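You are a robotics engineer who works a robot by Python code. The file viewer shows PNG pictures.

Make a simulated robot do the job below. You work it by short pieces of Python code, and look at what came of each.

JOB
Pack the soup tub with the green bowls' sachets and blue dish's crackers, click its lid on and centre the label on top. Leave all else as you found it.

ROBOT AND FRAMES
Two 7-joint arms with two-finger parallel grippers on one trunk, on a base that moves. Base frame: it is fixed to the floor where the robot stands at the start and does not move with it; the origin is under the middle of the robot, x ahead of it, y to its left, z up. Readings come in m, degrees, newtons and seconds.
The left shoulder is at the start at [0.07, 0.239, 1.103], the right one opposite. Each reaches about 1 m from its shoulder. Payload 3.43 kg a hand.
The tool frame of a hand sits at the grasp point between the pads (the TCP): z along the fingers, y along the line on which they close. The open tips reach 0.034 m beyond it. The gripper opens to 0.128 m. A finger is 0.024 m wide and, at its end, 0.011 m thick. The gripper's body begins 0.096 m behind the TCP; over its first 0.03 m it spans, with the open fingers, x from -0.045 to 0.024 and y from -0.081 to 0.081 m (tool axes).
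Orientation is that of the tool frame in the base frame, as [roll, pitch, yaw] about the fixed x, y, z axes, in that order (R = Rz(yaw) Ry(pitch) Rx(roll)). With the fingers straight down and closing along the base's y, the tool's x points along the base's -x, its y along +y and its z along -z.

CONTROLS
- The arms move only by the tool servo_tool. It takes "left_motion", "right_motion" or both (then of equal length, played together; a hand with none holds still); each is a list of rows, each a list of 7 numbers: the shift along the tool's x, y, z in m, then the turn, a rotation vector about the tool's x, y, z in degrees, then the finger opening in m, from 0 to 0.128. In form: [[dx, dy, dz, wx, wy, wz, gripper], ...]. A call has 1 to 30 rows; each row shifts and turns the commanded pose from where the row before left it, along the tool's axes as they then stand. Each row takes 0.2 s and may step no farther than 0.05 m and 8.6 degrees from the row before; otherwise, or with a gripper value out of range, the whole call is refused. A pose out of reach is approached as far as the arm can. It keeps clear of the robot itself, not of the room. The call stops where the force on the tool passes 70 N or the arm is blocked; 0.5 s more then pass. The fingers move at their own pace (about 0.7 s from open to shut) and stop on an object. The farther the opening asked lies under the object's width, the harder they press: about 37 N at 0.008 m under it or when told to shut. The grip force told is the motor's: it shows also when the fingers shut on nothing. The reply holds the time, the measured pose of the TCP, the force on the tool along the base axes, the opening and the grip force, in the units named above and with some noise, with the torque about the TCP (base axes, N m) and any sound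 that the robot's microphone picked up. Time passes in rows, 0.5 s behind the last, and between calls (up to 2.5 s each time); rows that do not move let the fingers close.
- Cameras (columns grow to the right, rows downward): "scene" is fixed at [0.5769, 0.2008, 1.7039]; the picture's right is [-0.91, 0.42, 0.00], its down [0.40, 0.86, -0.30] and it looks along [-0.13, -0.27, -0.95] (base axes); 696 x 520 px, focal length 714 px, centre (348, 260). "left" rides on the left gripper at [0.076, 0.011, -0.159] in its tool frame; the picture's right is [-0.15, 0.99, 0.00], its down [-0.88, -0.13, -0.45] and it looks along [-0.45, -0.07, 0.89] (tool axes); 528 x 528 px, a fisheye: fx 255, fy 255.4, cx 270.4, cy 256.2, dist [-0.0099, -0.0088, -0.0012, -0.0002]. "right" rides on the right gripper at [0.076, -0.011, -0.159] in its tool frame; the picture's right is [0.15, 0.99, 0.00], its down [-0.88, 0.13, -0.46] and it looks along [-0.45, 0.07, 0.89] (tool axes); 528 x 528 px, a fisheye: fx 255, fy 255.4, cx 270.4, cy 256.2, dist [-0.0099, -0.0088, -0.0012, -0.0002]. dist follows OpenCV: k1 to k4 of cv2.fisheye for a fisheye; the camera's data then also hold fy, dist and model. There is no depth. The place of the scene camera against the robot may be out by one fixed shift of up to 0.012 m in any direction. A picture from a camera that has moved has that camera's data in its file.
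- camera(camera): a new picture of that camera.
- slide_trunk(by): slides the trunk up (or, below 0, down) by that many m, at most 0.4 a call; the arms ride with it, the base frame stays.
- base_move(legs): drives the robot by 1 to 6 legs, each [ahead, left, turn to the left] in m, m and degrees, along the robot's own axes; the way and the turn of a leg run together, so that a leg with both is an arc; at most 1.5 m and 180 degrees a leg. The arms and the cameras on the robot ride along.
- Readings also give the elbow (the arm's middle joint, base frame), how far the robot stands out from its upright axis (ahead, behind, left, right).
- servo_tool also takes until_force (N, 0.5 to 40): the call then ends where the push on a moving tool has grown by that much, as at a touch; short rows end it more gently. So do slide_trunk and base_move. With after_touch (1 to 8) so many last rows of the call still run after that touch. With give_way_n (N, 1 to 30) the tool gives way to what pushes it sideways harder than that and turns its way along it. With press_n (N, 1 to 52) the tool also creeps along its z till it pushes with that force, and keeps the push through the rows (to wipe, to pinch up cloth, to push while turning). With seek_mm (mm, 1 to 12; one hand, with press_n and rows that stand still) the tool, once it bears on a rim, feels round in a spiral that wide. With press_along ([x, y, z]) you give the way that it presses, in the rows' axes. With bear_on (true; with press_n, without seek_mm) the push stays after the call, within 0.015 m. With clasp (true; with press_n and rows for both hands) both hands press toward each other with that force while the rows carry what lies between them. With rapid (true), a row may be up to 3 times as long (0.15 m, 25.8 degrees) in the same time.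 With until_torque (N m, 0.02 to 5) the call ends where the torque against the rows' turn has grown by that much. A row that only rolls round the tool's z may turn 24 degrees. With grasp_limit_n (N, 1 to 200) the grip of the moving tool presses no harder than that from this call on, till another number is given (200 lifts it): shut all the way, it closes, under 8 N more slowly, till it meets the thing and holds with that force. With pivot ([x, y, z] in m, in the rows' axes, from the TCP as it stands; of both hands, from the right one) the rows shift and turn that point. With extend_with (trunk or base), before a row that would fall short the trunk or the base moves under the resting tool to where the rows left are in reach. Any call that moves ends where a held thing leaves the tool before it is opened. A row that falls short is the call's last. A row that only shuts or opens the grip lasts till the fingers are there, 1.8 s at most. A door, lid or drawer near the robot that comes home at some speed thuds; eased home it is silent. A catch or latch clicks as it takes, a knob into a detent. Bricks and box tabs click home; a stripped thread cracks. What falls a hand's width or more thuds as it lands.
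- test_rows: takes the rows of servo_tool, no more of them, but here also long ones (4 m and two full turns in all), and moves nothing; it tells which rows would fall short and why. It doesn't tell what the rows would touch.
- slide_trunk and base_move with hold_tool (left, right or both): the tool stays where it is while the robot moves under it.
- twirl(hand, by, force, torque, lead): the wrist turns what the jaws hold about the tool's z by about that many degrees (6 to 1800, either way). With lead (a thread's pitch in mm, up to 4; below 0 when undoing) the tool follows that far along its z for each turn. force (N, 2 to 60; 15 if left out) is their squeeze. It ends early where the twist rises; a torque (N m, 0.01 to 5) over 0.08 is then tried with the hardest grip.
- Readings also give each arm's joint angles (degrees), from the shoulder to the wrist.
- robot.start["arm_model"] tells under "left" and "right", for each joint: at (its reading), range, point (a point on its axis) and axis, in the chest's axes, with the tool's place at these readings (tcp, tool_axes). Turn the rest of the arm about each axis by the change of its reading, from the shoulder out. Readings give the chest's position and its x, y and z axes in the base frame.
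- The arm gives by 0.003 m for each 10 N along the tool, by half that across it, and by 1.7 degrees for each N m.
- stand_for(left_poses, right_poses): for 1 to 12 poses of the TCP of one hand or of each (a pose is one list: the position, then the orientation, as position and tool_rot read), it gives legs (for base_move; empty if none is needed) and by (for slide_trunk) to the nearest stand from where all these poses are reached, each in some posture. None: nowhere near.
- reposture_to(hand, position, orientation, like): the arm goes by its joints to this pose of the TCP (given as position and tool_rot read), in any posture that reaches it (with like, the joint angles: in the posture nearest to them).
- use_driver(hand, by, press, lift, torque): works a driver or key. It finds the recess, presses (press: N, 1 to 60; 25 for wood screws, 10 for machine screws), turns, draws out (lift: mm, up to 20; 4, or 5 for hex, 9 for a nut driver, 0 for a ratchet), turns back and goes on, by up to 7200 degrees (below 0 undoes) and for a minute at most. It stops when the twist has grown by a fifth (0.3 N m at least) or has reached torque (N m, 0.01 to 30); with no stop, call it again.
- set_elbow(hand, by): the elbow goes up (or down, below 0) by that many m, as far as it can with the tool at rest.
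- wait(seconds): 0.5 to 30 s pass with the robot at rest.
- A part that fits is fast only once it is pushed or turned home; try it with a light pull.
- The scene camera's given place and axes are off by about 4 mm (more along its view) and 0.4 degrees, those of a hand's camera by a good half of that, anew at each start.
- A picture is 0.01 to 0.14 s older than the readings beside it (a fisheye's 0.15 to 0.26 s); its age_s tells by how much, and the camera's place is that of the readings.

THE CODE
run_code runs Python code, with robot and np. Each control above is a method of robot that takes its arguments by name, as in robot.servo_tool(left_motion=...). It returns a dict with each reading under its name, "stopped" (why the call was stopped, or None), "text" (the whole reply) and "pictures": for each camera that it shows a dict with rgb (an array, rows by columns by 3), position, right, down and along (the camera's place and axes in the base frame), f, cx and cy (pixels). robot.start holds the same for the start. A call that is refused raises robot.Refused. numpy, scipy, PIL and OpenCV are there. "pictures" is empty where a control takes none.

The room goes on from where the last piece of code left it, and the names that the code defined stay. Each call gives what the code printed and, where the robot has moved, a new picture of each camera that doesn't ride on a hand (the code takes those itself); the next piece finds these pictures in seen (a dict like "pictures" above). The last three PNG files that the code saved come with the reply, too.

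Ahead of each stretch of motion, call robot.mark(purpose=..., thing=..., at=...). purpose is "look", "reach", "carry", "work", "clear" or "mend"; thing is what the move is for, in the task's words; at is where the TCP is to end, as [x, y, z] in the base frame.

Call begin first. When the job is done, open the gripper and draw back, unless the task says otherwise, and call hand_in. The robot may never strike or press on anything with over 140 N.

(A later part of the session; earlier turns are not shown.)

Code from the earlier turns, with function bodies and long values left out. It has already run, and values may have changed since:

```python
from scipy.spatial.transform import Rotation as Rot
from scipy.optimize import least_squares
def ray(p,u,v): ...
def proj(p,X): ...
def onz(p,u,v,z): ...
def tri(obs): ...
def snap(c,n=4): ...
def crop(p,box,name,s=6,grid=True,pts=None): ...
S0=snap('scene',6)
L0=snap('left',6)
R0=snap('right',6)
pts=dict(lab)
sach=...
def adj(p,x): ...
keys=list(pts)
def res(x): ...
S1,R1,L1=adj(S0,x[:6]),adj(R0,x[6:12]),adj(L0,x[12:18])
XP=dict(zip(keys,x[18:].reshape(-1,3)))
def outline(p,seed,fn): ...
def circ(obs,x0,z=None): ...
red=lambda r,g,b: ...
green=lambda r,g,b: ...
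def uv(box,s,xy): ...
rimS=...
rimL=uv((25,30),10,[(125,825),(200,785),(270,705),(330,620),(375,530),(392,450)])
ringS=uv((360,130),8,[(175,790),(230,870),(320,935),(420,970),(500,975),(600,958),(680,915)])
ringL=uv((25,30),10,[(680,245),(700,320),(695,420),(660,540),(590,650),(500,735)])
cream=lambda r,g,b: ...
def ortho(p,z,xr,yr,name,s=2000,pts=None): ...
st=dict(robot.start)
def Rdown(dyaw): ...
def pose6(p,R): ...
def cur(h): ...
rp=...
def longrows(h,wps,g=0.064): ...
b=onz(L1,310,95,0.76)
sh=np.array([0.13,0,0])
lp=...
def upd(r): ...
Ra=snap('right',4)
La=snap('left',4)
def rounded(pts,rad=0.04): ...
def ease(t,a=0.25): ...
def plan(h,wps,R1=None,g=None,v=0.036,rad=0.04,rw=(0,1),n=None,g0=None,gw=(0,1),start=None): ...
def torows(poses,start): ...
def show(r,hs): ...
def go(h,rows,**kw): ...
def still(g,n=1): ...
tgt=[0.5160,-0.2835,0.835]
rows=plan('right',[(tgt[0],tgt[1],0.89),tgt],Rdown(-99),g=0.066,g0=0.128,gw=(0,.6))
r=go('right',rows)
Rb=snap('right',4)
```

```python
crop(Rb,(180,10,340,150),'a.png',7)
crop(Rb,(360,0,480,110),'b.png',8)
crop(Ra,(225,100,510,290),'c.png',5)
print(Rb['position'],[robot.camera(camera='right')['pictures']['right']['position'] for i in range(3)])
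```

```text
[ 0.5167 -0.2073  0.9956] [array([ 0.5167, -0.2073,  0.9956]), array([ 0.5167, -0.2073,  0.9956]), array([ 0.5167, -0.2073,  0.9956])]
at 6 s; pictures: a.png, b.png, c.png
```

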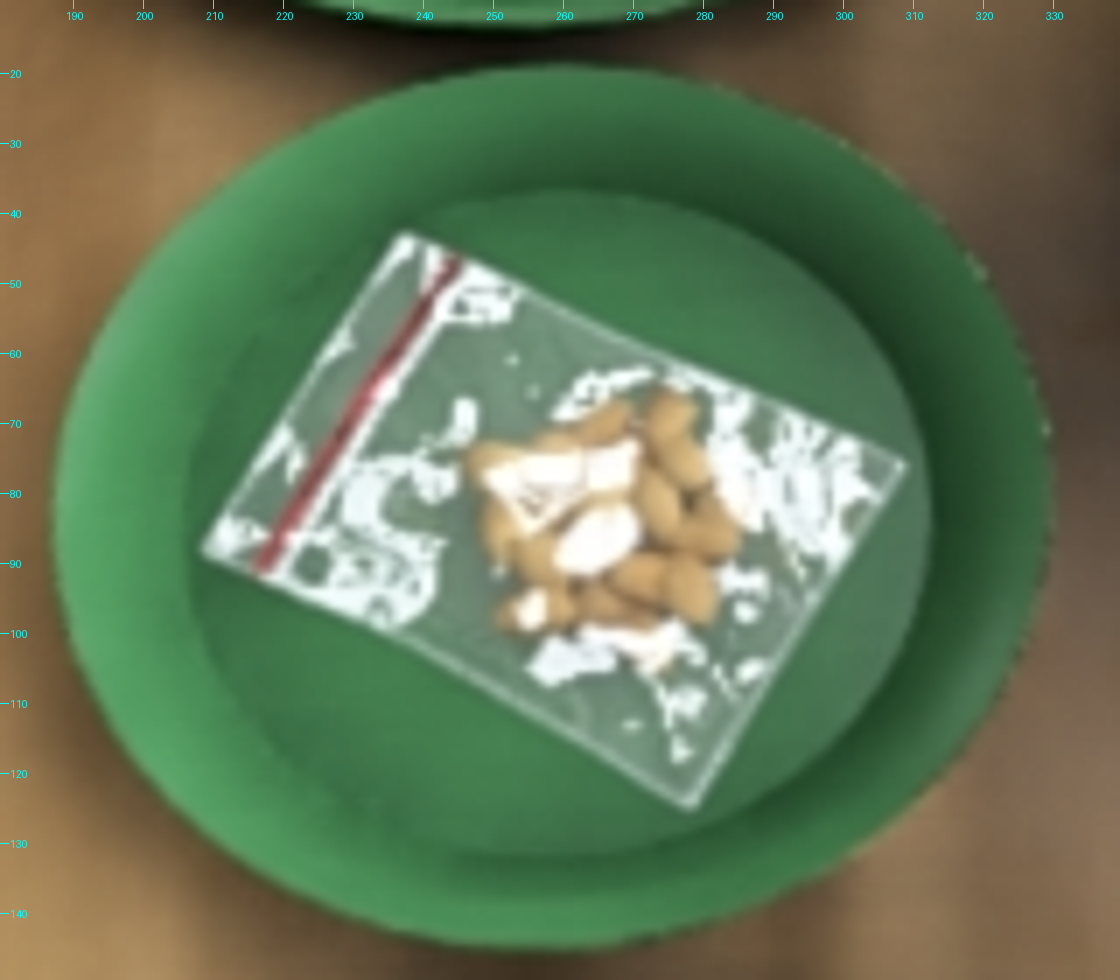

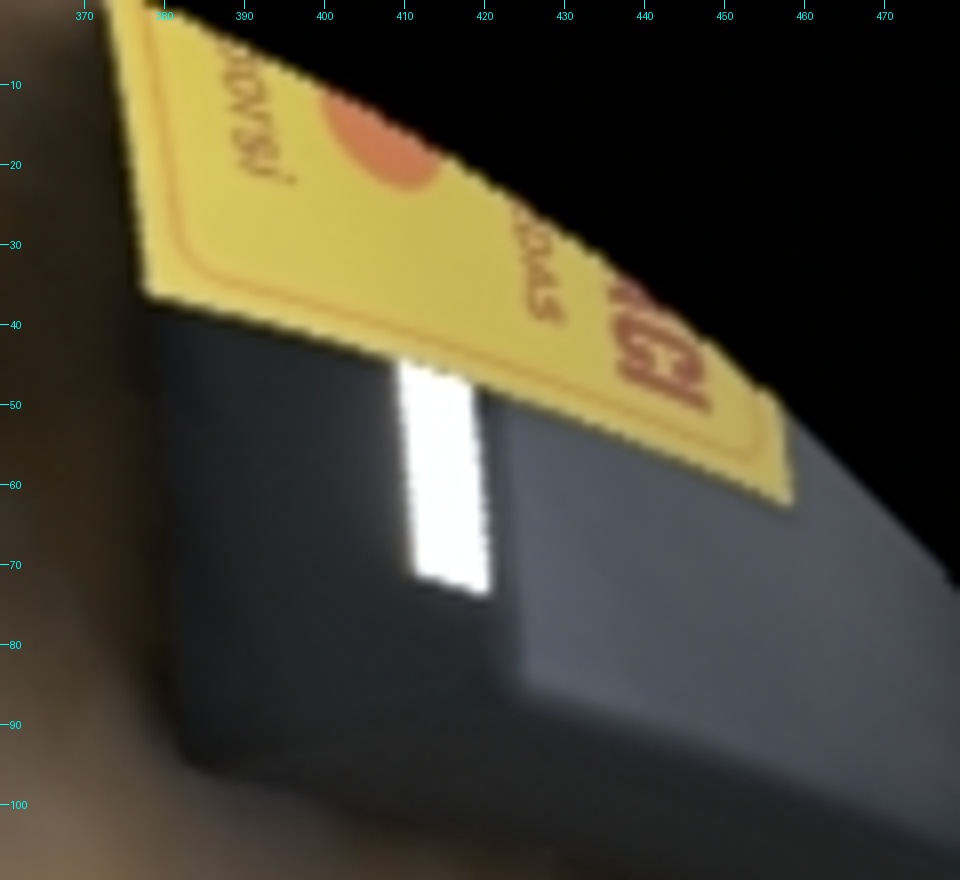

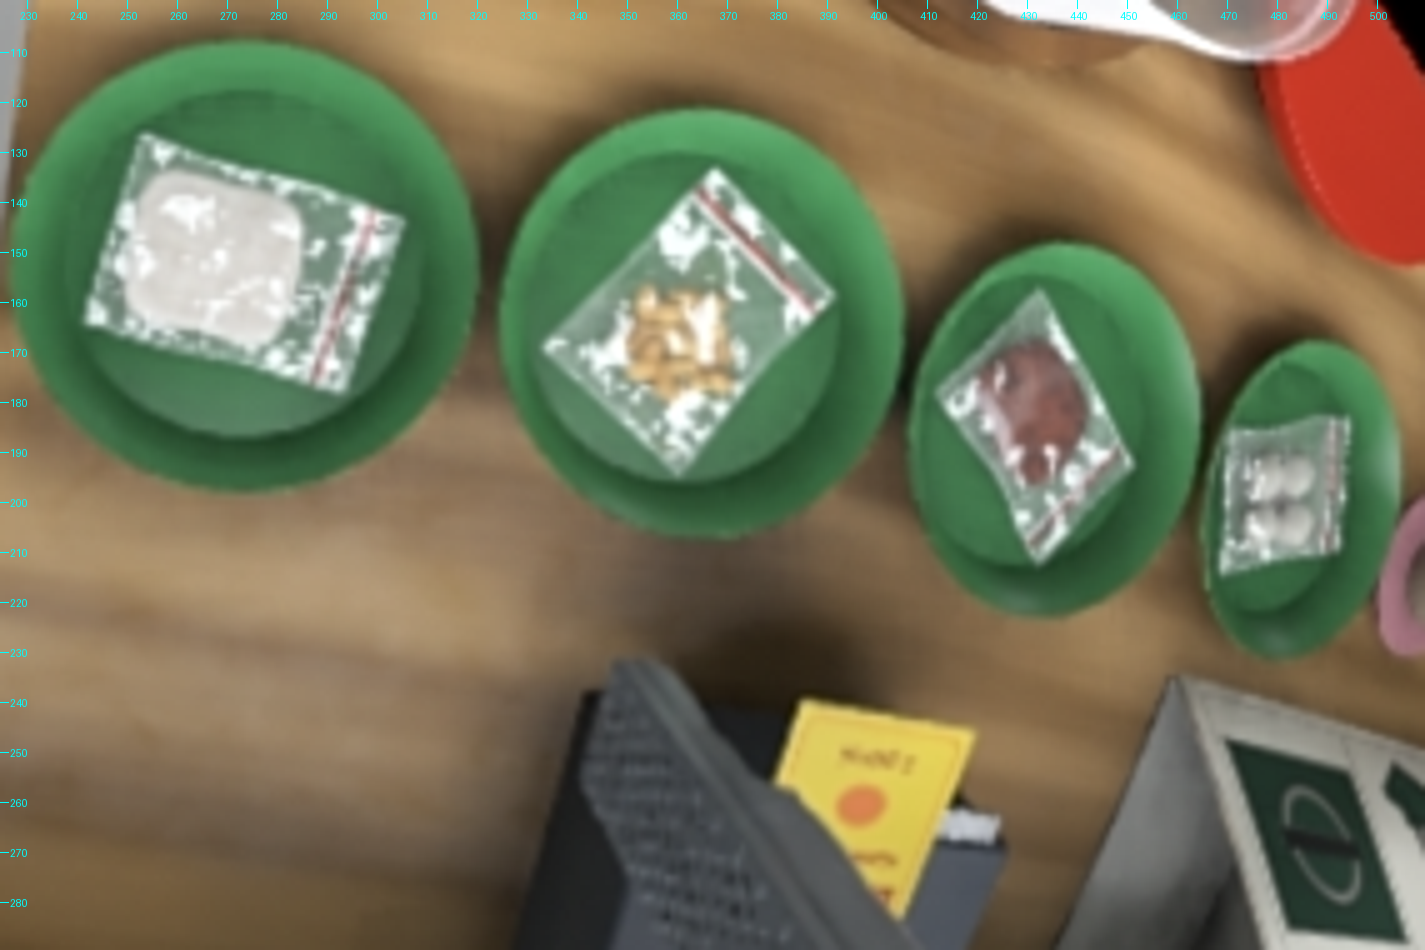

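```python
def CM(p): 
    M=np.array([p['right'],p['down'],p['along']]).T; U,_,V=np.linalg.svd(M); return U@V
def adjc(p,x):
    q=dict(p); M=CM(p); q['position']=np.array(p['position'])+M@x[:3]; M=M@Rot.from_rotvec(np.radians(x[3:6])).as_matrix()
    q['right'],q['down'],q['along']=M.T; return q
views=[('scene',S0,{k:pts[k][0] for k in keys}),('right',R0,{k:pts[k][1] for k in keys}),('left',L0,{k:pts[k][2] for k in keys})]
d={'s1b':(248.5,173.3),'s1c':(303.3,181.3),'s1d':(291.3,252),'s1a':(238.5,244)}
d.update(zip(['s2b','s2c','s2d','s2a'],uv((180,10),7,[(406,231),(908,464),(691,811),(200,551)])))
d.update(zip('AD',uv((360,0),8,[(145,294),(794,507)])))
views.append(('right',Rb,d))
views.append(('right',Ra,dict(zip([f's{k}{i}' for k in (1,2,3,4) for i in 'abcd']+['A','B','dot'],uv((225,100),5,[(142,131),(406,219),(344,396),(83,322),(715,167),(837,294),(679,479),(541,347),(1040,288),(1135,465),(1039,565),(935,397),(1351,417),(1339,550),(1220,574),(1228,429),(801,699),(977,731),(861,806)])))))
CI={'scene':0,'right':1,'left':2}
def bundle():
    ks=sorted({k for _,_,d in views for k in d}); 
    X0=np.array([tri([(p,*d[k]) for _,p,d in views if k in d])[0] for k in ks])
    def res(x):
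        X=dict(zip(ks,x[18:].reshape(-1,3))); r=[]
        for c,p,d in views:
            q=adjc(p,x[6*CI[c]:6*CI[c]+6]); r.append(((proj(q,np.array([X[k] for k in d]))-np.array(list(d.values())))/0.3).ravel())
        r+=[x[:3]/0.007,x[3:6]/0.3,x[6:9]/0.002,x[9:12]/0.2,x[12:15]/0.002,x[15:18]/0.2]
        return np.concatenate(r)
    s=least_squares(res,np.r_[np.zeros(18),X0.ravel()],x_scale='jac'); sd=np.sqrt(np.diag(np.linalg.inv(s.jac.T@s.jac)))
    np.set_printoptions(suppress=True); print(s.x[:18].reshape(3,6).round(4),'\nsd',sd[:18].reshape(3,6).round(4),'rms',np.sqrt(np.mean(s.fun**2)))
    return {c:s.x[6*i:6*i+6] for c,i in CI.items()},dict(zip(ks,s.x[18:].reshape(-1,3)))
CAL,XP=bundle()
for k in XP: print(k,XP[k].round(4))
cR=lambda p:adjc(p,CAL['right']); cL=lambda p:adjc(p,CAL['left']); cS=lambda p:adjc(p,CAL['scene'])
fl1=uv((180,10),7,[(570,189),(700,210),(820,285),(905,400),(932,520),(900,660),(800,780),(680,838),(540,855),(400,830),(190,570)])
fl2=uv((225,100),5,[(680,151),(838,330),(810,405),(750,465),(680,482),(600,455),(555,400),(560,220)])
fl3=uv((230,0),5,[(700,271),(600,300),(575,370),(770,584),(860,545),(886,470)])
print('floor',circ([(cR(Rb),fl1),(cR(Ra),fl2),(cR(R0),fl3)],[0.507,-0.157,0.757,0.047]))
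p,R=cur('right')
for u,v in [(229.3,213.5),(311.5,225.5)]:
    d=R.inv().apply(ray(cR(Rb),u,v)); o=R.inv().apply(cR(Rb)['position']-p); print(o+d*(0.034-o[2])/d[2])
print(R.inv().apply(Rb['position']-p), R.inv().as_matrix()@CM(Rb))
```

```text
[[-0.0015 -0.0062  0.0105  0.0655 -0.1478 -0.3899]
 [ 0.0027 -0.0002  0.0003  0.0024 -0.0319  0.019 ]
 [-0.0003  0.0012 -0.0005  0.0494 -0.0592 -0.1876]] 
sd [[0.0027 0.0025 0.0019 0.15   0.1605 0.0967]
 [0.0005 0.0008 0.0014 0.1067 0.0945 0.0804]
 [0.0011 0.0012 0.0014 0.1413 0.1125 0.0982]] rms 0.6037680930955901
A [ 0.5886 -0.1298  0.8349]
B [ 0.5876 -0.0738  0.8353]
C [ 0.6579 -0.073   0.835 ]
D [ 0.6583 -0.1294  0.8363]
dot [ 0.6142 -0.1014  0.8352]
s1a [ 0.4857 -0.3095  0.7678]
s1b [ 0.4983 -0.2399  0.769 ]
s1c [ 0.5474 -0.2476  0.7684]
s1d [ 0.5377 -0.3178  0.7697]
s2a [ 0.4651 -0.1602  0.7702]
s2b [ 0.4903 -0.1158  0.7677]
s2c [ 0.5521 -0.1507  0.7686]
s2d [ 0.5248 -0.1978  0.7697]
s3a [ 0.4671 -0.0464  0.7677]
s3b [0.5098 0.0104 0.7679]
s3c [ 0.5514 -0.0189  0.7688]
s3d [ 0.5093 -0.0758  0.7686]
s4a [0.4614 0.117  0.7682]
s4b [0.5092 0.1342 0.7669]
s4c [0.5352 0.0683 0.7666]
s4d [0.4858 0.0506 0.7679]
floor (array([ 0.5083, -0.156 ,  0.7623,  0.0472]), np.float64(0.00035))
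[ 0.01331357 -0.03143819  0.034     ]
[0.01294793 0.03526934 0.034     ]
[ 0.0776094  -0.0105487  -0.15881173] [[ 0.14762855 -0.8802335  -0.45099312]
 [ 0.98904277  0.131596    0.06690953]
 [ 0.00045288 -0.45592925  0.89001591]]
at 6 s; pictures: none, as the robot has not moved
```

```python
def mk(sg):
    M=np.array([[0.1475*sg,0.98906,0],[-0.8805,0.1313*sg,-0.4555],[-0.4505,0.0672*sg,0.8902]]).T; U,_,V=np.linalg.svd(M); return U@V
MT={'right':(np.array([0.076,-0.0113,-0.159]),mk(1)),'left':(np.array([0.076,0.0113,-0.159]),mk(-1))}
def tcp_of(h,p):
    R=Rot.from_matrix(CM(p)@MT[h][1].T); return np.array(p['position'])-R.apply(MT[h][0]),R
def cur(h): return tcp_of(h,robot.camera(camera=h)['pictures'][h])
def pc(h):
    p,R=cur(h); print(h,'pose',p.round(4),R.as_euler('xyz',degrees=True).round(2))
pc('right')
tgt=[0.516,-0.2815,0.7985]
robot.mark(purpose='reach',thing='sachet in the first green bowl',at=tgt)
r=go('right',plan('right',[tgt],Rdown(-99),g=0.066,n=5),until_force=4)
pc('right')
if r['stopped'] is None:
    r=go('right',still(0.03),grasp_limit_n=8)
Rc=snap('right',3); crop(Rc,(150,120,390,330),'a.png',4)
```

```text
right pose [ 0.5151 -0.2838  0.8364] [-179.68   -0.07   81.01]
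right [0.5148, -0.2824, 0.8004] [179.9, 0.0, 81.0] F [0.5, 1.2, 3.2] T [-0.01, 0.0, 0.0] w 0.0658 gf 0.1 q [76.0, 44.8, -78.5, 95.9, -99.9, 92.3, -31.2]
t 8.0 stopped None chest [-0.114, -0.0011, 1.1024] {"right joints allow a turn about the tool's z of": [210.0, -140.0]}
right pose [ 0.5163 -0.2819  0.7999] [179.94   0.    81.11]
right [0.5149, -0.283, 0.7978] [180.0, 0.2, 81.1] F [0.5, -0.1, 0.5] T [-0.02, 0.0, -0.04] w 0.03 gf 0.5 q [75.8, 44.8, -78.6, 96.0, -100.1, 92.3, -31.1]
t 10.8 stopped None chest [-0.1139, -0.0013, 1.1023] {'left_mean force': [0.03, 0.04, 0.05], 'right_mean force': [0.03, 0.11, 0.5], "right joints allow a turn about the tool's z of": [210.0, -140.0]}
at 11 s; pictures: scene, a.png
```

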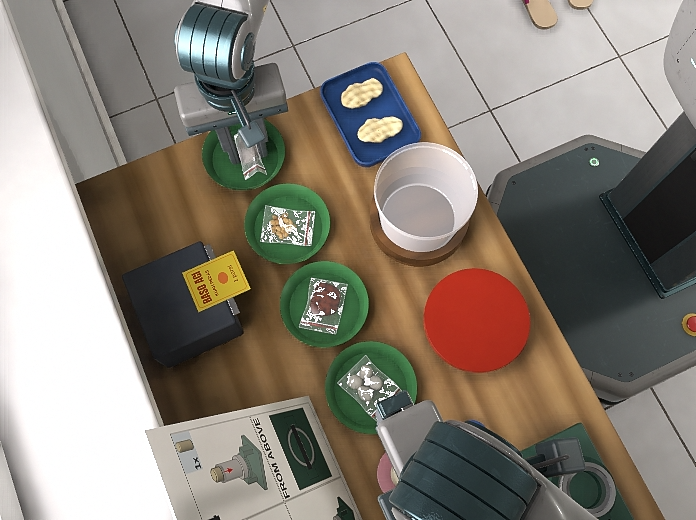

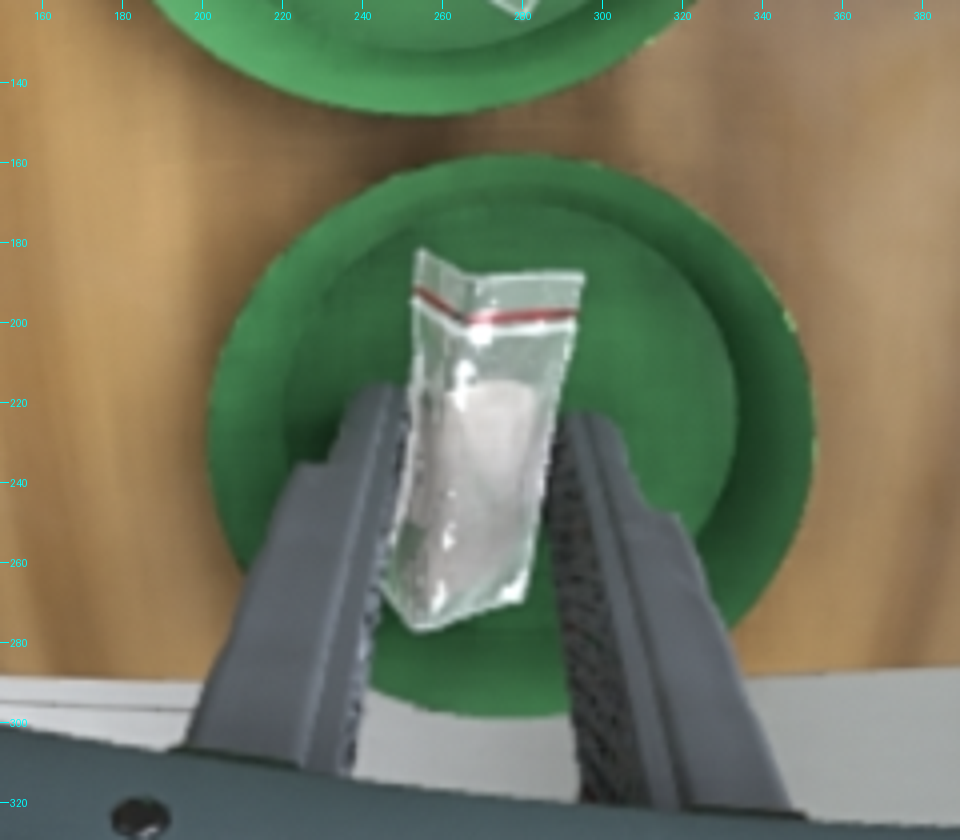

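```python
pc('right')
r=go('right',still(0.0),grasp_limit_n=4)
Rc=snap('right',3); crop(Rc,(190,140,360,310),'a.png',6)
Sx=snap('scene',3); crop(Sx,(190,100,300,200),'b.png',8)
pc('right')
```

```text
right pose [ 0.5164 -0.2821  0.7985] [179.94   0.22  80.88]
right [0.5152, -0.2829, 0.7979] [180.0, 0.2, 81.1] F [-0.2, 0.3, 0.2] T [0.01, 0.0, -0.03] w 0.0022 gf 18.8 q [75.8, 44.8, -78.6, 96.0, -100.2, 92.4, -31.1]
t 12.8 stopped None chest [-0.1138, -0.0013, 1.1023] {'left_mean force': [-0.01, -0.13, 0.13], 'right_mean force': [0.03, -0.06, 0.03], "right joints allow a turn about the tool's z of": [210.0, -140.0]}
right pose [ 0.5167 -0.2819  0.7986] [179.94   0.27  80.91]
at 13 s; pictures: scene, a.png, b.png
```

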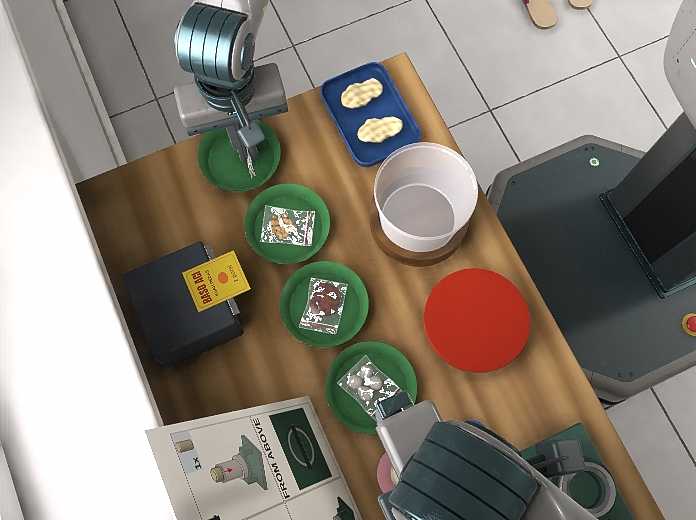

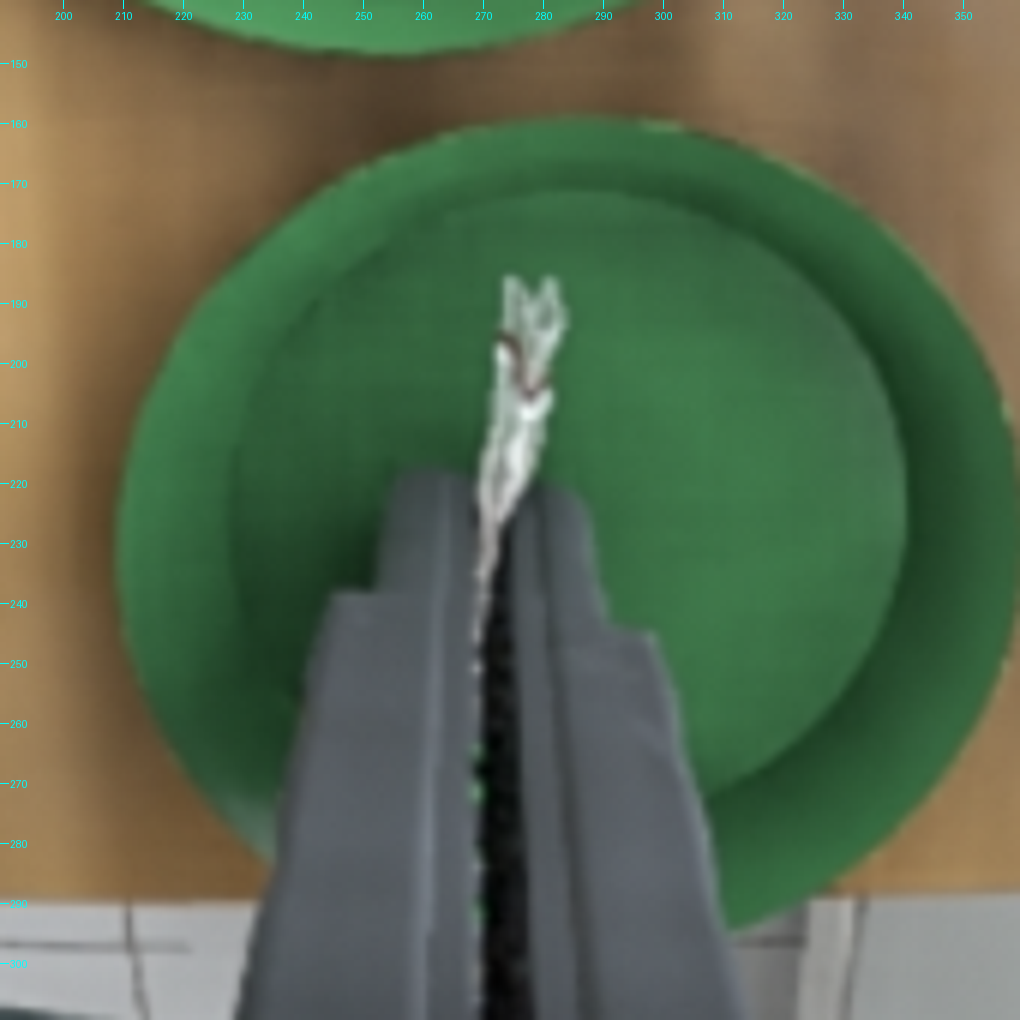

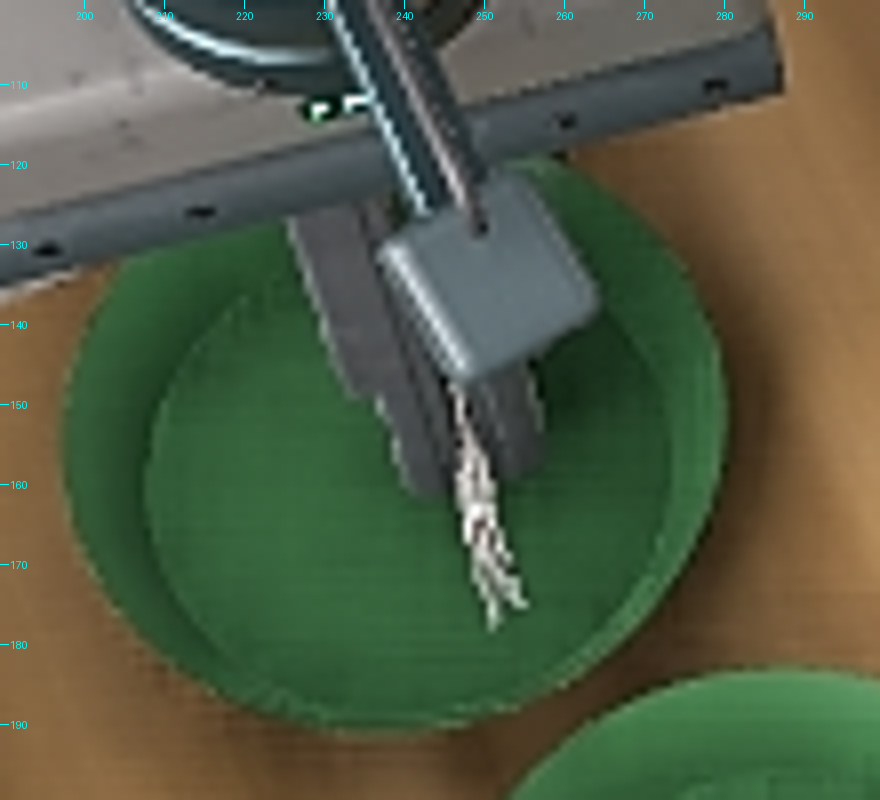

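```python
print('rim',circ([(cS(S0),rimS),(cL(L0),rimL)],[0.34,-0.08,0.86,0.065]))
rimLa=uv((30,30),6,[(160,408),(210,425),(250,490),(268,590),(260,700),(220,810),(160,880),(115,893),(60,860),(20,790),(8,700),(15,590),(60,480),(110,425)])
print('rim',circ([(cS(S0),rimS),(cL(La),rimLa)],[0.34,-0.08,0.86,0.065]))
print('ringinner',circ([(cS(S0),ringS),(cL(L0),ringL)],[0.34,-0.08,0.78,0.055]))
TUB=np.array([0.339,-0.0915])
p,R=cur('right')
rows=plan('right',[(p[0],p[1],0.95),(*TUB,0.95),(*TUB,0.93)],Rdown(-65),g=0.0,rad=[0.07,0.02],rw=(0.25,0.95))
print(len(rows),robot.test_rows(right_motion=rows)['text'])
robot.mark(purpose='carry',thing='first sachet into the soup tub',at=[*TUB,0.82])
r=go('right',rows)
Rd=snap('right',3); crop(Rd,(0,0,528,528),'a.png',2); pc('right')
```

```text
rim (array([ 0.3409, -0.0888,  0.8769,  0.0653]), np.float64(0.00036))
rim (array([ 0.3398, -0.0904,  0.8738,  0.0651]), np.float64(0.00031))
ringinner (array([ 0.3392, -0.0919,  0.7906,  0.0567]), np.float64(0.00013))
15 every row is in reach
right [0.3345, -0.0926, 0.931] [179.7, -0.1, 115.1] F [-0.1, 0.0, 0.0] T [-0.01, -0.02, -0.02] w 0.0022 gf 19.1 q [92.0, 30.4, -80.5, 126.7, -82.6, 97.2, -18.2]
t 16.5 stopped None chest [-0.1136, -0.0001, 1.1019] {"right joints allow a turn about the tool's z of": [190.0, -150.0]}
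right pose [ 0.3348 -0.0924  0.9302] [179.81  -0.14 114.92]
at 16 s; pictures: scene, a.png
```

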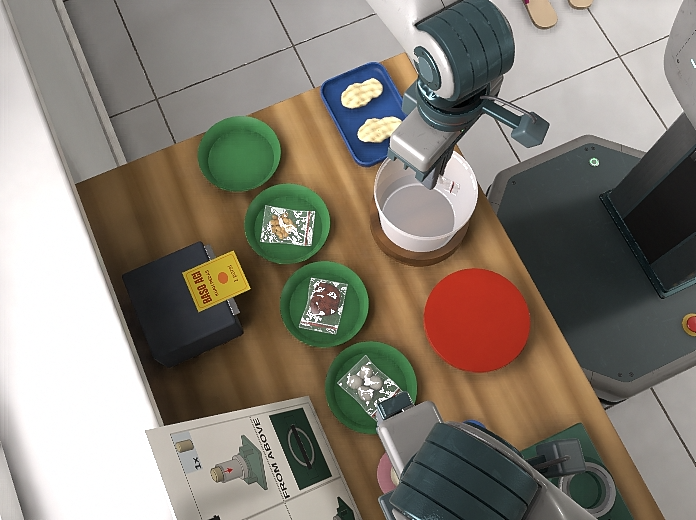

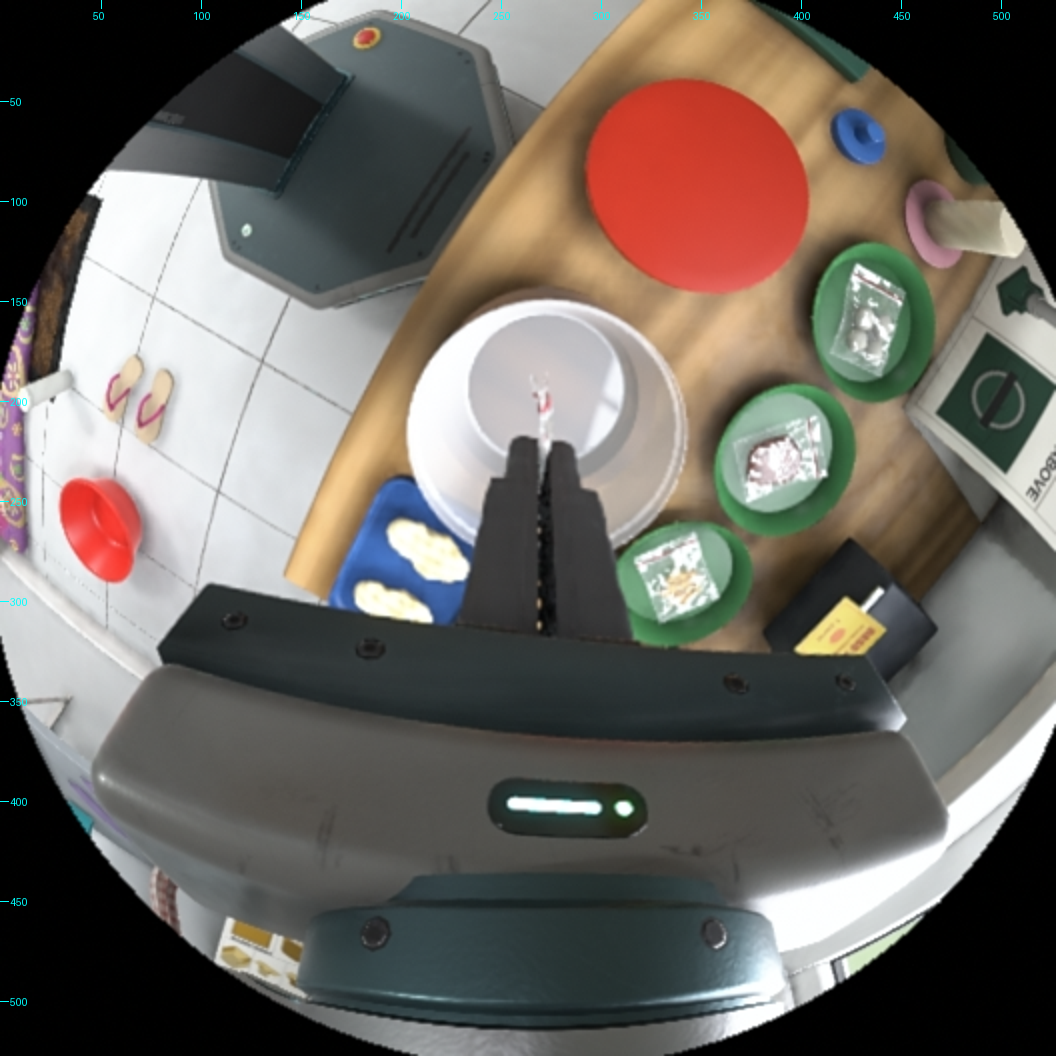

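```python
def cpts(x,y,z,r,n=60):
    a=np.linspace(0,2*np.pi,n,endpoint=False); return np.stack([x+r*np.cos(a),y+r*np.sin(a),np.full(n,z)],-1)
crop(Rd,(190,130,360,290),'a.png',7,pts=proj(cR(Rd),np.r_[cpts(0.3398,-0.0904,0.8738,0.0651),cpts(0.3398,-0.0904,0.77,0.0505)]))
obs=[(cS(S0),outline(S0,(477,320),red)[::6]),(cR(Rd),outline(Rd,(350,90),red)[::6]),(cL(La),outline(La,(155,100),red)[::6])]
print('lid',circ(obs,[0.32,0.06,0.79,0.07]))
for o in obs: print(circ([o],[0.32,0.06,0.79,0.07],0.799))
```

```text
lid (array([0.3392, 0.0735, 0.798 , 0.068 ]), np.float64(0.00033))
(array([0.3395, 0.0735, 0.799 , 0.068 ]), np.float64(0.00017))
(array([0.3381, 0.074 , 0.799 , 0.0669]), np.float64(0.00023))
(array([0.3401, 0.0738, 0.799 , 0.0683]), np.float64(0.00037))
at 16 s; pictures: a.png
```

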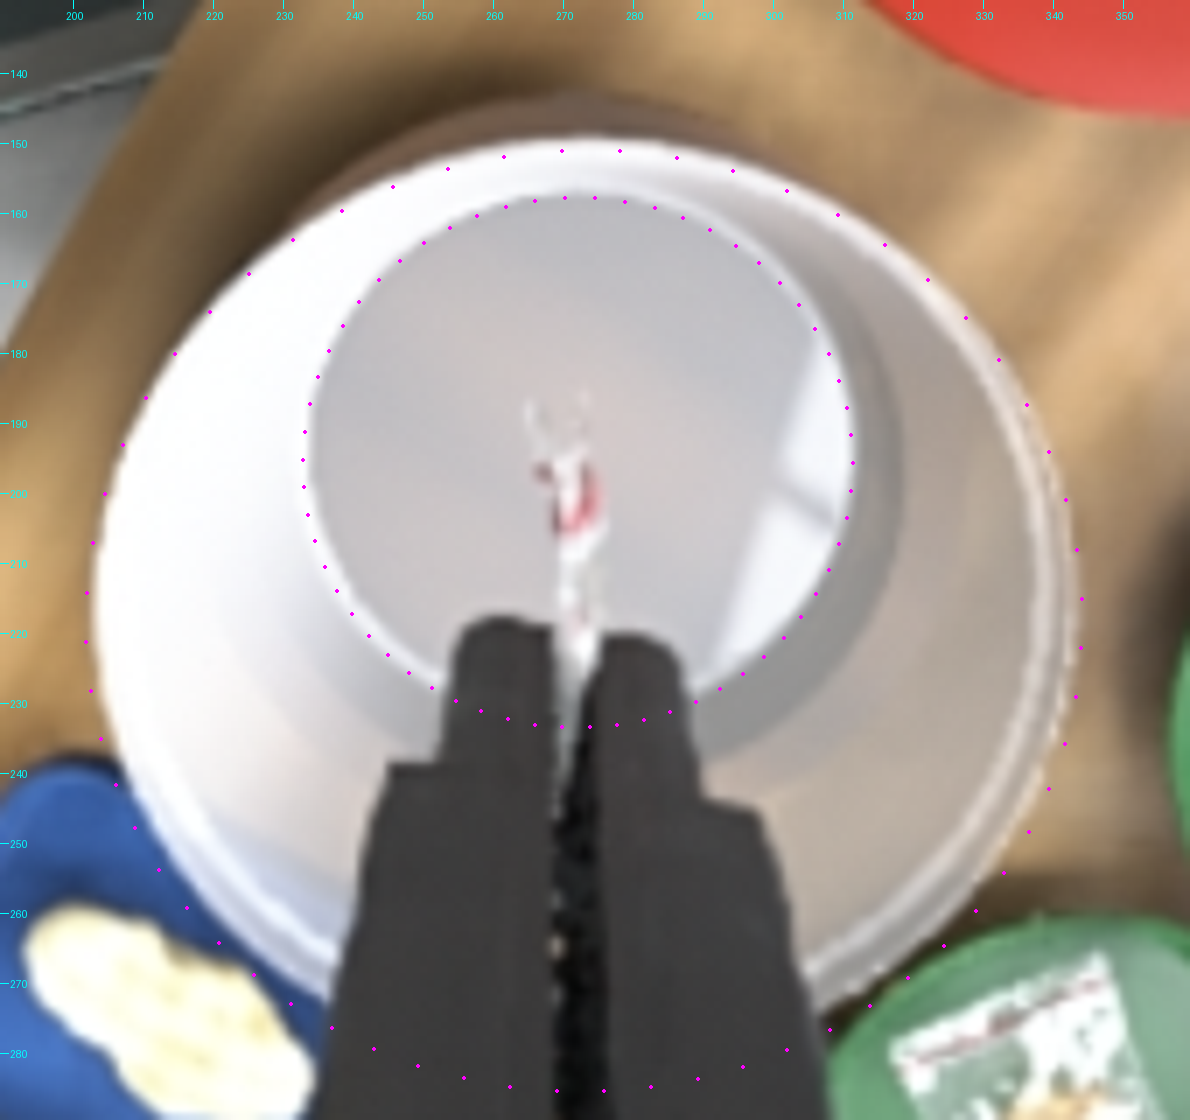

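```python
TUB=np.array([0.339,-0.0905])
tgt=[*TUB,0.814]
robot.mark(purpose='carry',thing='first sachet into the soup tub',at=tgt)
rows=plan('right',[tgt],Rdown(-65),g=0.0,v=0.028)+still(0.056)
r=go('right',rows)
Re=snap('right',3); crop(Re,(150,100,390,330),'a.png',4); pc('right')
```

```text
right [0.3404, -0.0904, 0.815] [179.8, 0.0, 115.4] F [-0.2, 0.3, -0.1] T [-0.02, -0.02, -0.01] w 0.056 gf 0.0 q [81.5, 30.4, -88.8, 125.6, -98.1, 91.8, -20.3]
t 18.4 stopped None chest [-0.114, -0.0005, 1.103] {"right joints allow a turn about the tool's z of": [190.0, -150.0]}
right pose [ 0.3404 -0.0894  0.8149] [179.94   0.06 115.12]
at 18 s; pictures: scene, a.png
```

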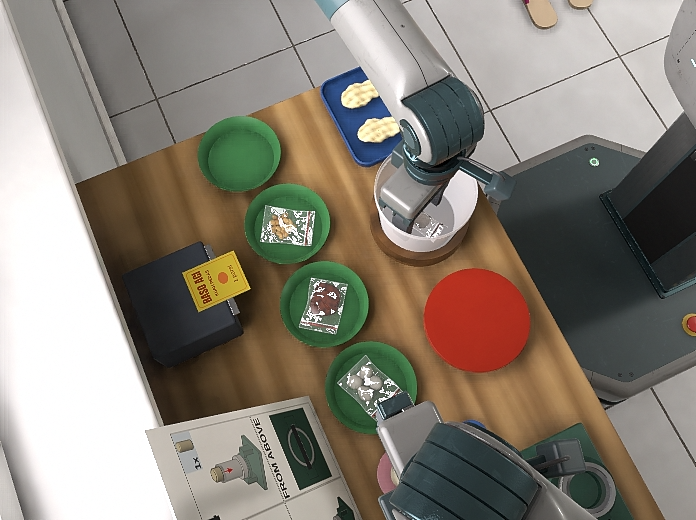

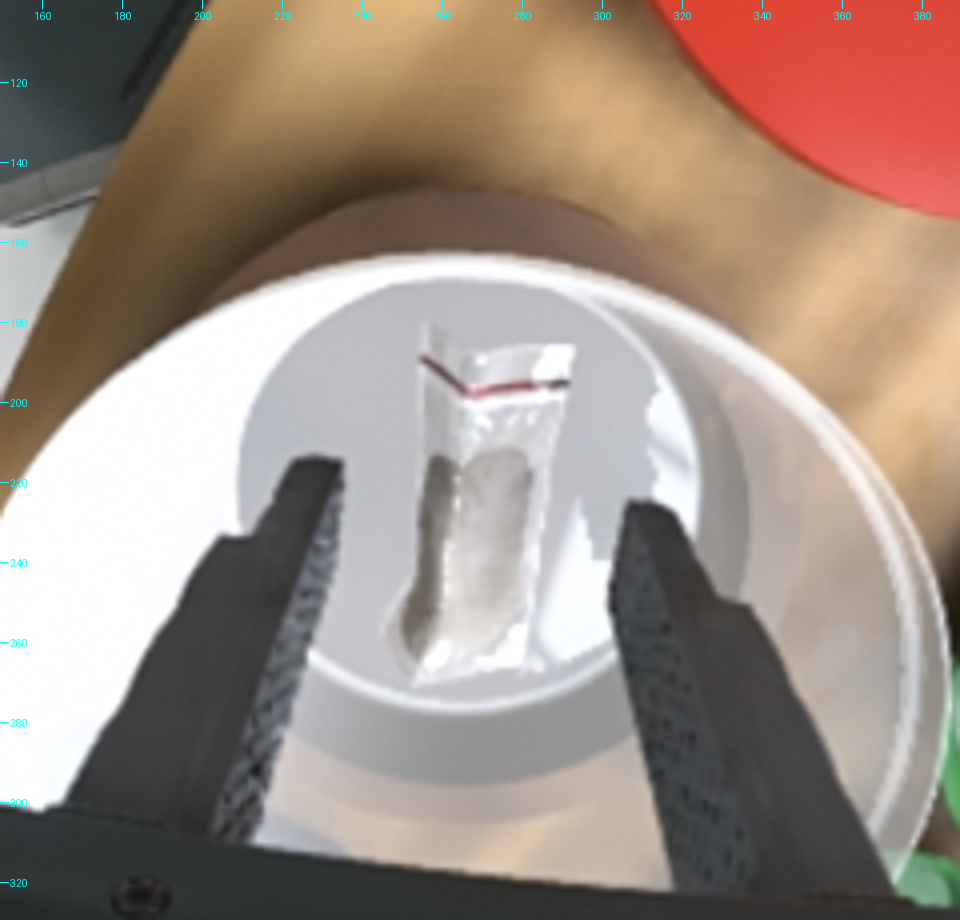

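```python
SC={k:np.mean([XP[f's{k}{i}'] for i in 'abcd'],0) for k in sach}
p,R=cur('right'); c=SC[2]
rows=plan('right',[(p[0],p[1],0.955),(c[0],c[1],0.955),(c[0],c[1],0.835)],Rdown(-30.5),g=0.062,g0=0.056,gw=(0.3,0.35),rad=[0.05,0.06],rw=(0.25,0.9))
print(len(rows),robot.test_rows(right_motion=rows)['text'])
robot.mark(purpose='reach',thing='sachet in the second green bowl',at=[c[0],c[1],0.80])
r=go('right',rows); pc('right')
Rf=snap('right',3); crop(Rf,(0,0,528,528),'a.png',2); crop(Rf,(190,140,360,290),'b.png',6,pts=proj(cR(Rf),np.array(list(XP.values()))))
Sx=snap('scene',3); crop(Sx,(360,130,490,275),'c.png',6)
```

```text
15 every row is in reach
right [0.5085, -0.16, 0.8355] [-179.8, 0.1, 149.4] F [0.3, -0.2, 0.1] T [-0.03, -0.03, 0.03] w 0.062 gf 0.0 q [83.5, 33.0, -84.8, 97.3, -95.5, 92.4, -85.5]
t 21.7 stopped None chest [-0.1136, -0.0007, 1.1034] {"right joints allow a turn about the tool's z of": [260.0, -80.0]}
right pose [ 0.5091 -0.158   0.8355] [-179.85    0.09  149.3 ]
at 22 s; pictures: scene, a.png, b.png, c.png
```

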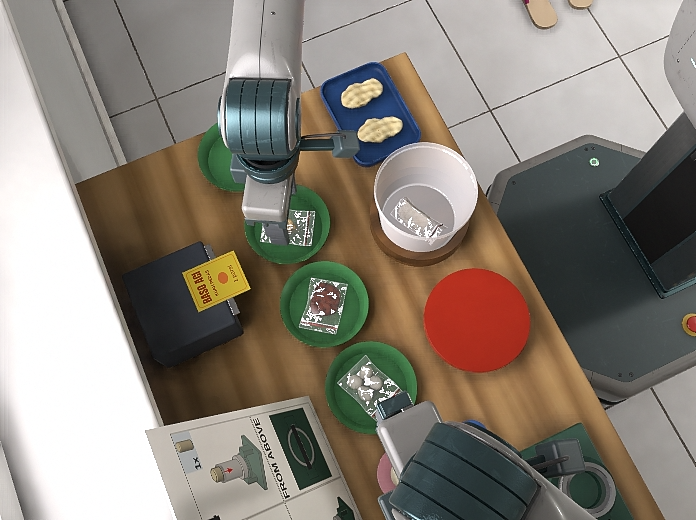

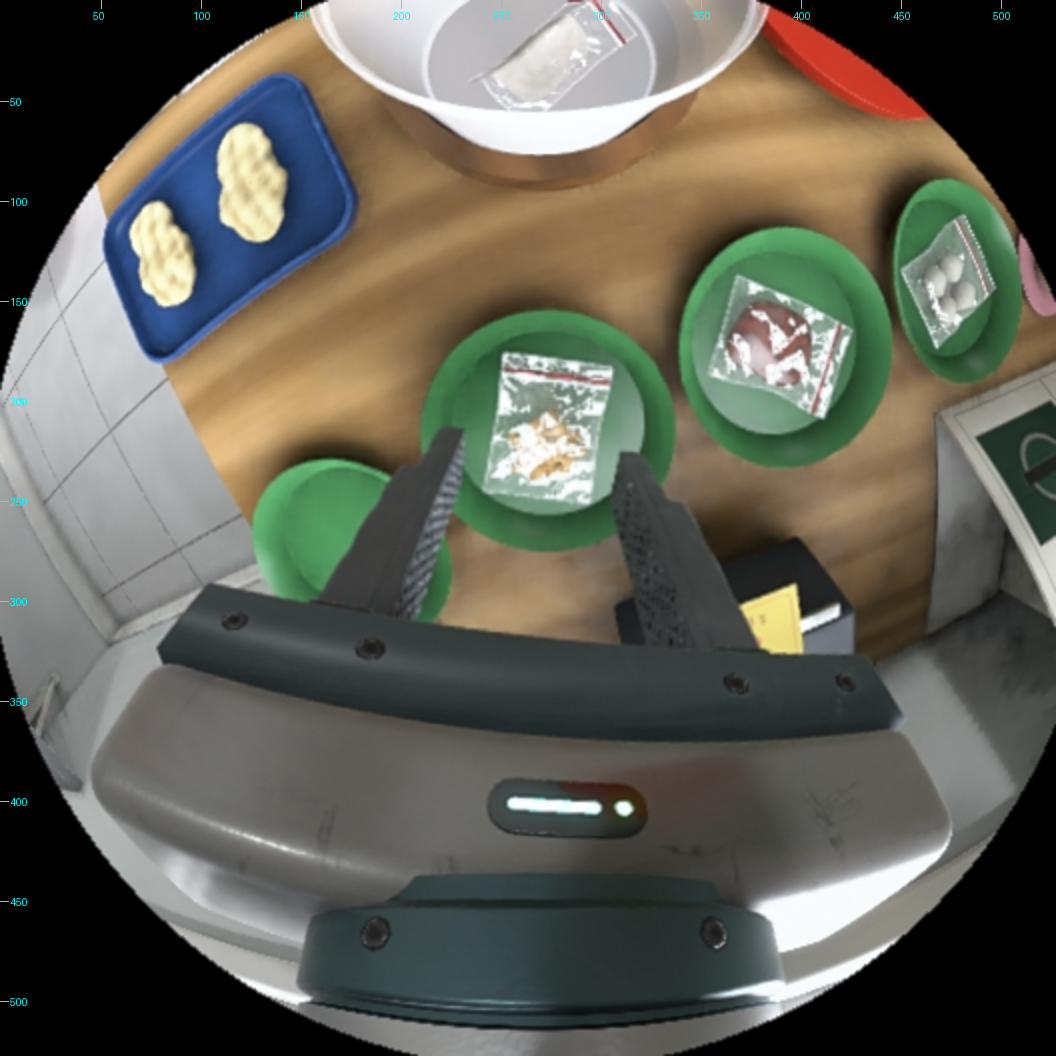

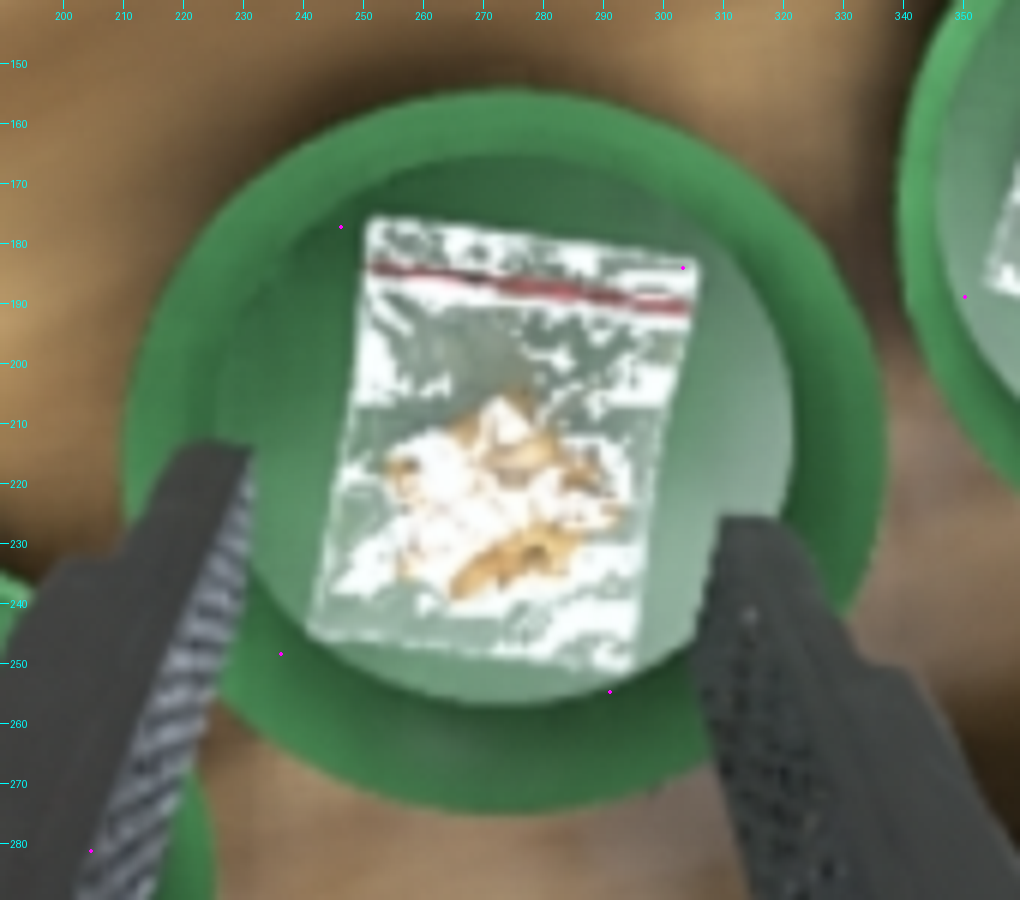

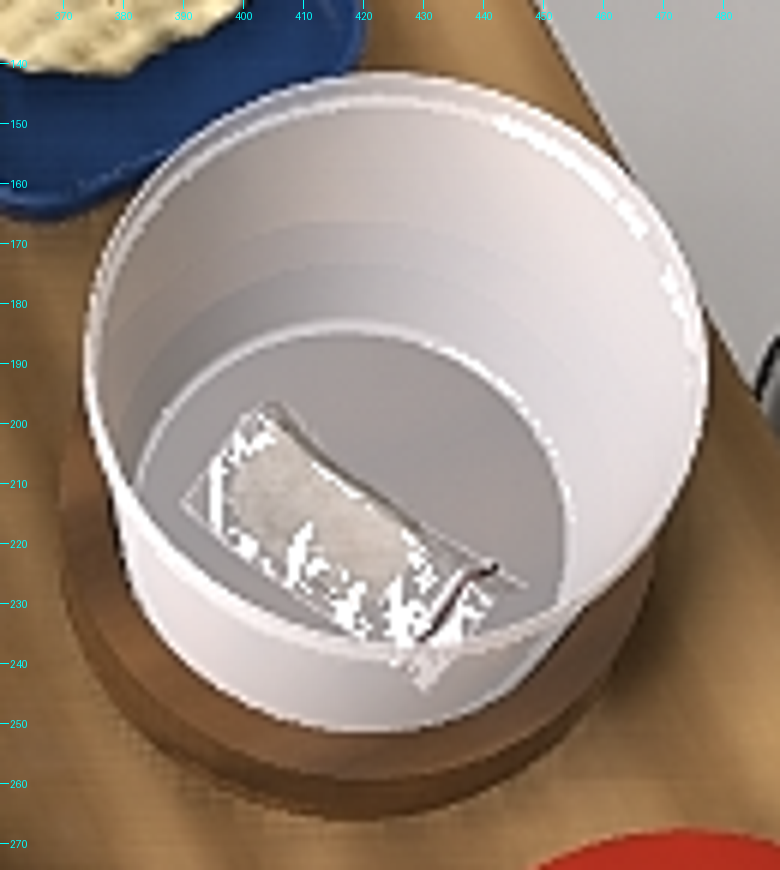

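```python
d=dict(zip(['s2a','s2b','s2c','s2d'],uv((190,140),6,[(367,216),(698,258),(632,673),(306,635)])))
views.append(('right',Rf,d))
TIPS={'right':[((229.3,213.5),(311.5,225.5)),((231.5,213.8),(309.5,225.3)),((192,210),(347.5,231.5))],'left':[((191,231.5),(345,210))]}
def bundle():
    ks=sorted({k for _,_,d in views for k in d}); nv=len(views)
    X0=np.array([tri([(p,*d[k]) for _,p,d in views if k in d])[0] for k in ks])
    def res(x):
        V=x[18:18+6*nv].reshape(-1,6); X=dict(zip(ks,x[18+6*nv:].reshape(-1,3))); r=[]
        for (c,p,d),v in zip(views,V):
            q=adjc(p,x[6*CI[c]:6*CI[c]+6]+v); r.append(((proj(q,np.array([X[k] for k in d]))-np.array(list(d.values())))/0.35).ravel())
            r+=[v[:3]/0.0008,v[3:]/0.1]
        r+=[x[:3]/0.007,x[3:6]/0.3,x[6:9]/0.002,x[9:12]/0.2,x[12:15]/0.002,x[15:18]/0.2]
        return np.concatenate(r)
    s=least_squares(res,np.r_[np.zeros(18+6*nv),X0.ravel()],x_scale='jac'); sd=np.sqrt(np.diag(np.linalg.inv(s.jac.T@s.jac)))
    print(s.x[:18].reshape(3,6).round(4),'\nsd',sd[:18].reshape(3,6).round(4),'\nviews',s.x[18:18+6*nv].reshape(-1,6).round(4),'rms',np.sqrt(np.mean(s.fun**2)))
    return {c:s.x[6*i:6*i+6] for c,i in CI.items()},dict(zip(ks,s.x[18+6*nv:].reshape(-1,3)))
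CAL,XP=bundle()
SC={k:np.mean([XP[f's{k}{i}'] for i in 'abcd'],0) for k in sach}; print(SC,XP['A'])
def toolcam(h,cal=True):
    p=dict(R0 if h=='right' else L0); p['position']=MT[h][0]; p['right'],p['down'],p['along']=MT[h][1].T
    return adjc(p,CAL[h]) if cal else p
for cal in (False,True):
    for a,b in TIPS['right']: print(cal,onz(toolcam('right',cal),*a,0.034).round(4),onz(toolcam('right',cal),*b,0.034).round(4))
print(np.mean([onz(Rf,*q,0.766) for q in d.values()],0))
```

```text
[[-0.0015 -0.0037  0.0059  0.0678 -0.0565 -0.2758]
 [ 0.0016 -0.0011  0.0003 -0.1113 -0.0734  0.1423]
 [ 0.0022  0.0013 -0.0005  0.0574  0.0251 -0.0255]] 
sd [[0.0032 0.003  0.0028 0.1806 0.1893 0.1547]
 [0.0008 0.0011 0.0015 0.1377 0.1265 0.1276]
 [0.0016 0.0014 0.0015 0.1572 0.1425 0.1379]] 
views [[-0.     -0.      0.0001  0.0075 -0.0063 -0.0306]
 [ 0.0001  0.0003 -0.     -0.058   0.0432 -0.0262]
 [ 0.0004  0.0002 -0.0001  0.0144  0.0063 -0.0064]
 [ 0.0005 -0.0006  0.0011  0.0204  0.0148  0.0236]
 [ 0.0008 -0.0006  0.      0.0547  0.0119  0.0192]
 [-0.0011  0.0007 -0.001  -0.045  -0.0882  0.019 ]] rms 0.5407245475326351
{1: array([ 0.51658396, -0.27909026,  0.76431607]), 2: array([ 0.50764239, -0.15517708,  0.76507668]), 3: array([ 0.5092215 , -0.03069593,  0.76478182]), 4: array([0.49789544, 0.09548144, 0.76424243])} [ 0.58888556 -0.1286906   0.83181014]
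False [ 0.0112 -0.0348  0.034 ] [0.0109 0.0321 0.034 ]
False [ 0.0112 -0.033   0.034 ] [0.0108 0.0305 0.034 ]
False [ 0.0105 -0.0658  0.034 ] [0.0108 0.0637 0.034 ]
True [ 0.0122 -0.0334  0.034 ] [0.0116 0.0333 0.034 ]
True [ 0.0122 -0.0316  0.034 ] [0.0115 0.0316 0.034 ]
True [ 0.0115 -0.0644  0.034 ] [0.0115 0.0648 0.034 ]
[ 0.50711499 -0.15480995  0.766     ]
at 22 s; pictures: none, as the robot has not moved
```

```python
c=np.mean([onz(cR(Rf),*q,0.765) for q in d.values()],0); print(c)
tgt=[c[0]+0.001,c[1]-0.0006,0.7985]
robot.mark(purpose='reach',thing='sachet in the second green bowl',at=tgt)
r=go('right',plan('right',[tgt],Rdown(-30.5),g=0.062,n=5),until_force=4)
pc('right')
r=go('right',still(0.010),grasp_limit_n=8)
Rc=snap('right',3); crop(Rc,(190,140,360,310),'a.png',6); pc('right')
```

```text
[ 0.50740619 -0.1534905   0.765     ]
right [0.5076, -0.1514, 0.8005] [-179.9, 0.0, 149.8] F [0.0, -0.8, -0.3] T [0.0, -0.03, -0.02] w 0.062 gf 0.0 q [80.7, 32.2, -86.0, 96.7, -98.1, 89.9, -85.7]
t 24.0 stopped stopped in row 5 (right hand): the force on the tool changed by as much as was asked; the commanded pose now lies on the row's line, as far along as the tool got chest [-0.1135, -0.0006, 1.1033] {"right joints allow a turn about the tool's z of": [260.0, -80.0], 'stopped in row 5 (right hand)': "the force on the tool changed by as much as was asked; the commanded pose now lies on the row's line, as far along as the tool got"}
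right pose [ 0.5066 -0.1518  0.8007] [-179.9     0.04  149.84]
right [0.508, -0.1512, 0.801] [-179.9, -0.3, 149.8] F [0.6, 0.1, 1.1] T [0.04, -0.01, 0.01] w 0.0097 gf 0.1 q [80.7, 32.2, -85.9, 96.3, -97.9, 89.9, -85.9]
t 28.1 stopped None chest [-0.1137, -0.0007, 1.1034] {'left_mean force': [-0.01, 0.0, 0.12], 'right_mean force': [0.01, -0.29, 0.08], "right joints allow a turn about the tool's z of": [260.0, -80.0]}
right pose [ 0.5074 -0.1527  0.7998] [-179.92   -0.28  149.69]
at 29 s; pictures: scene, a.png
```

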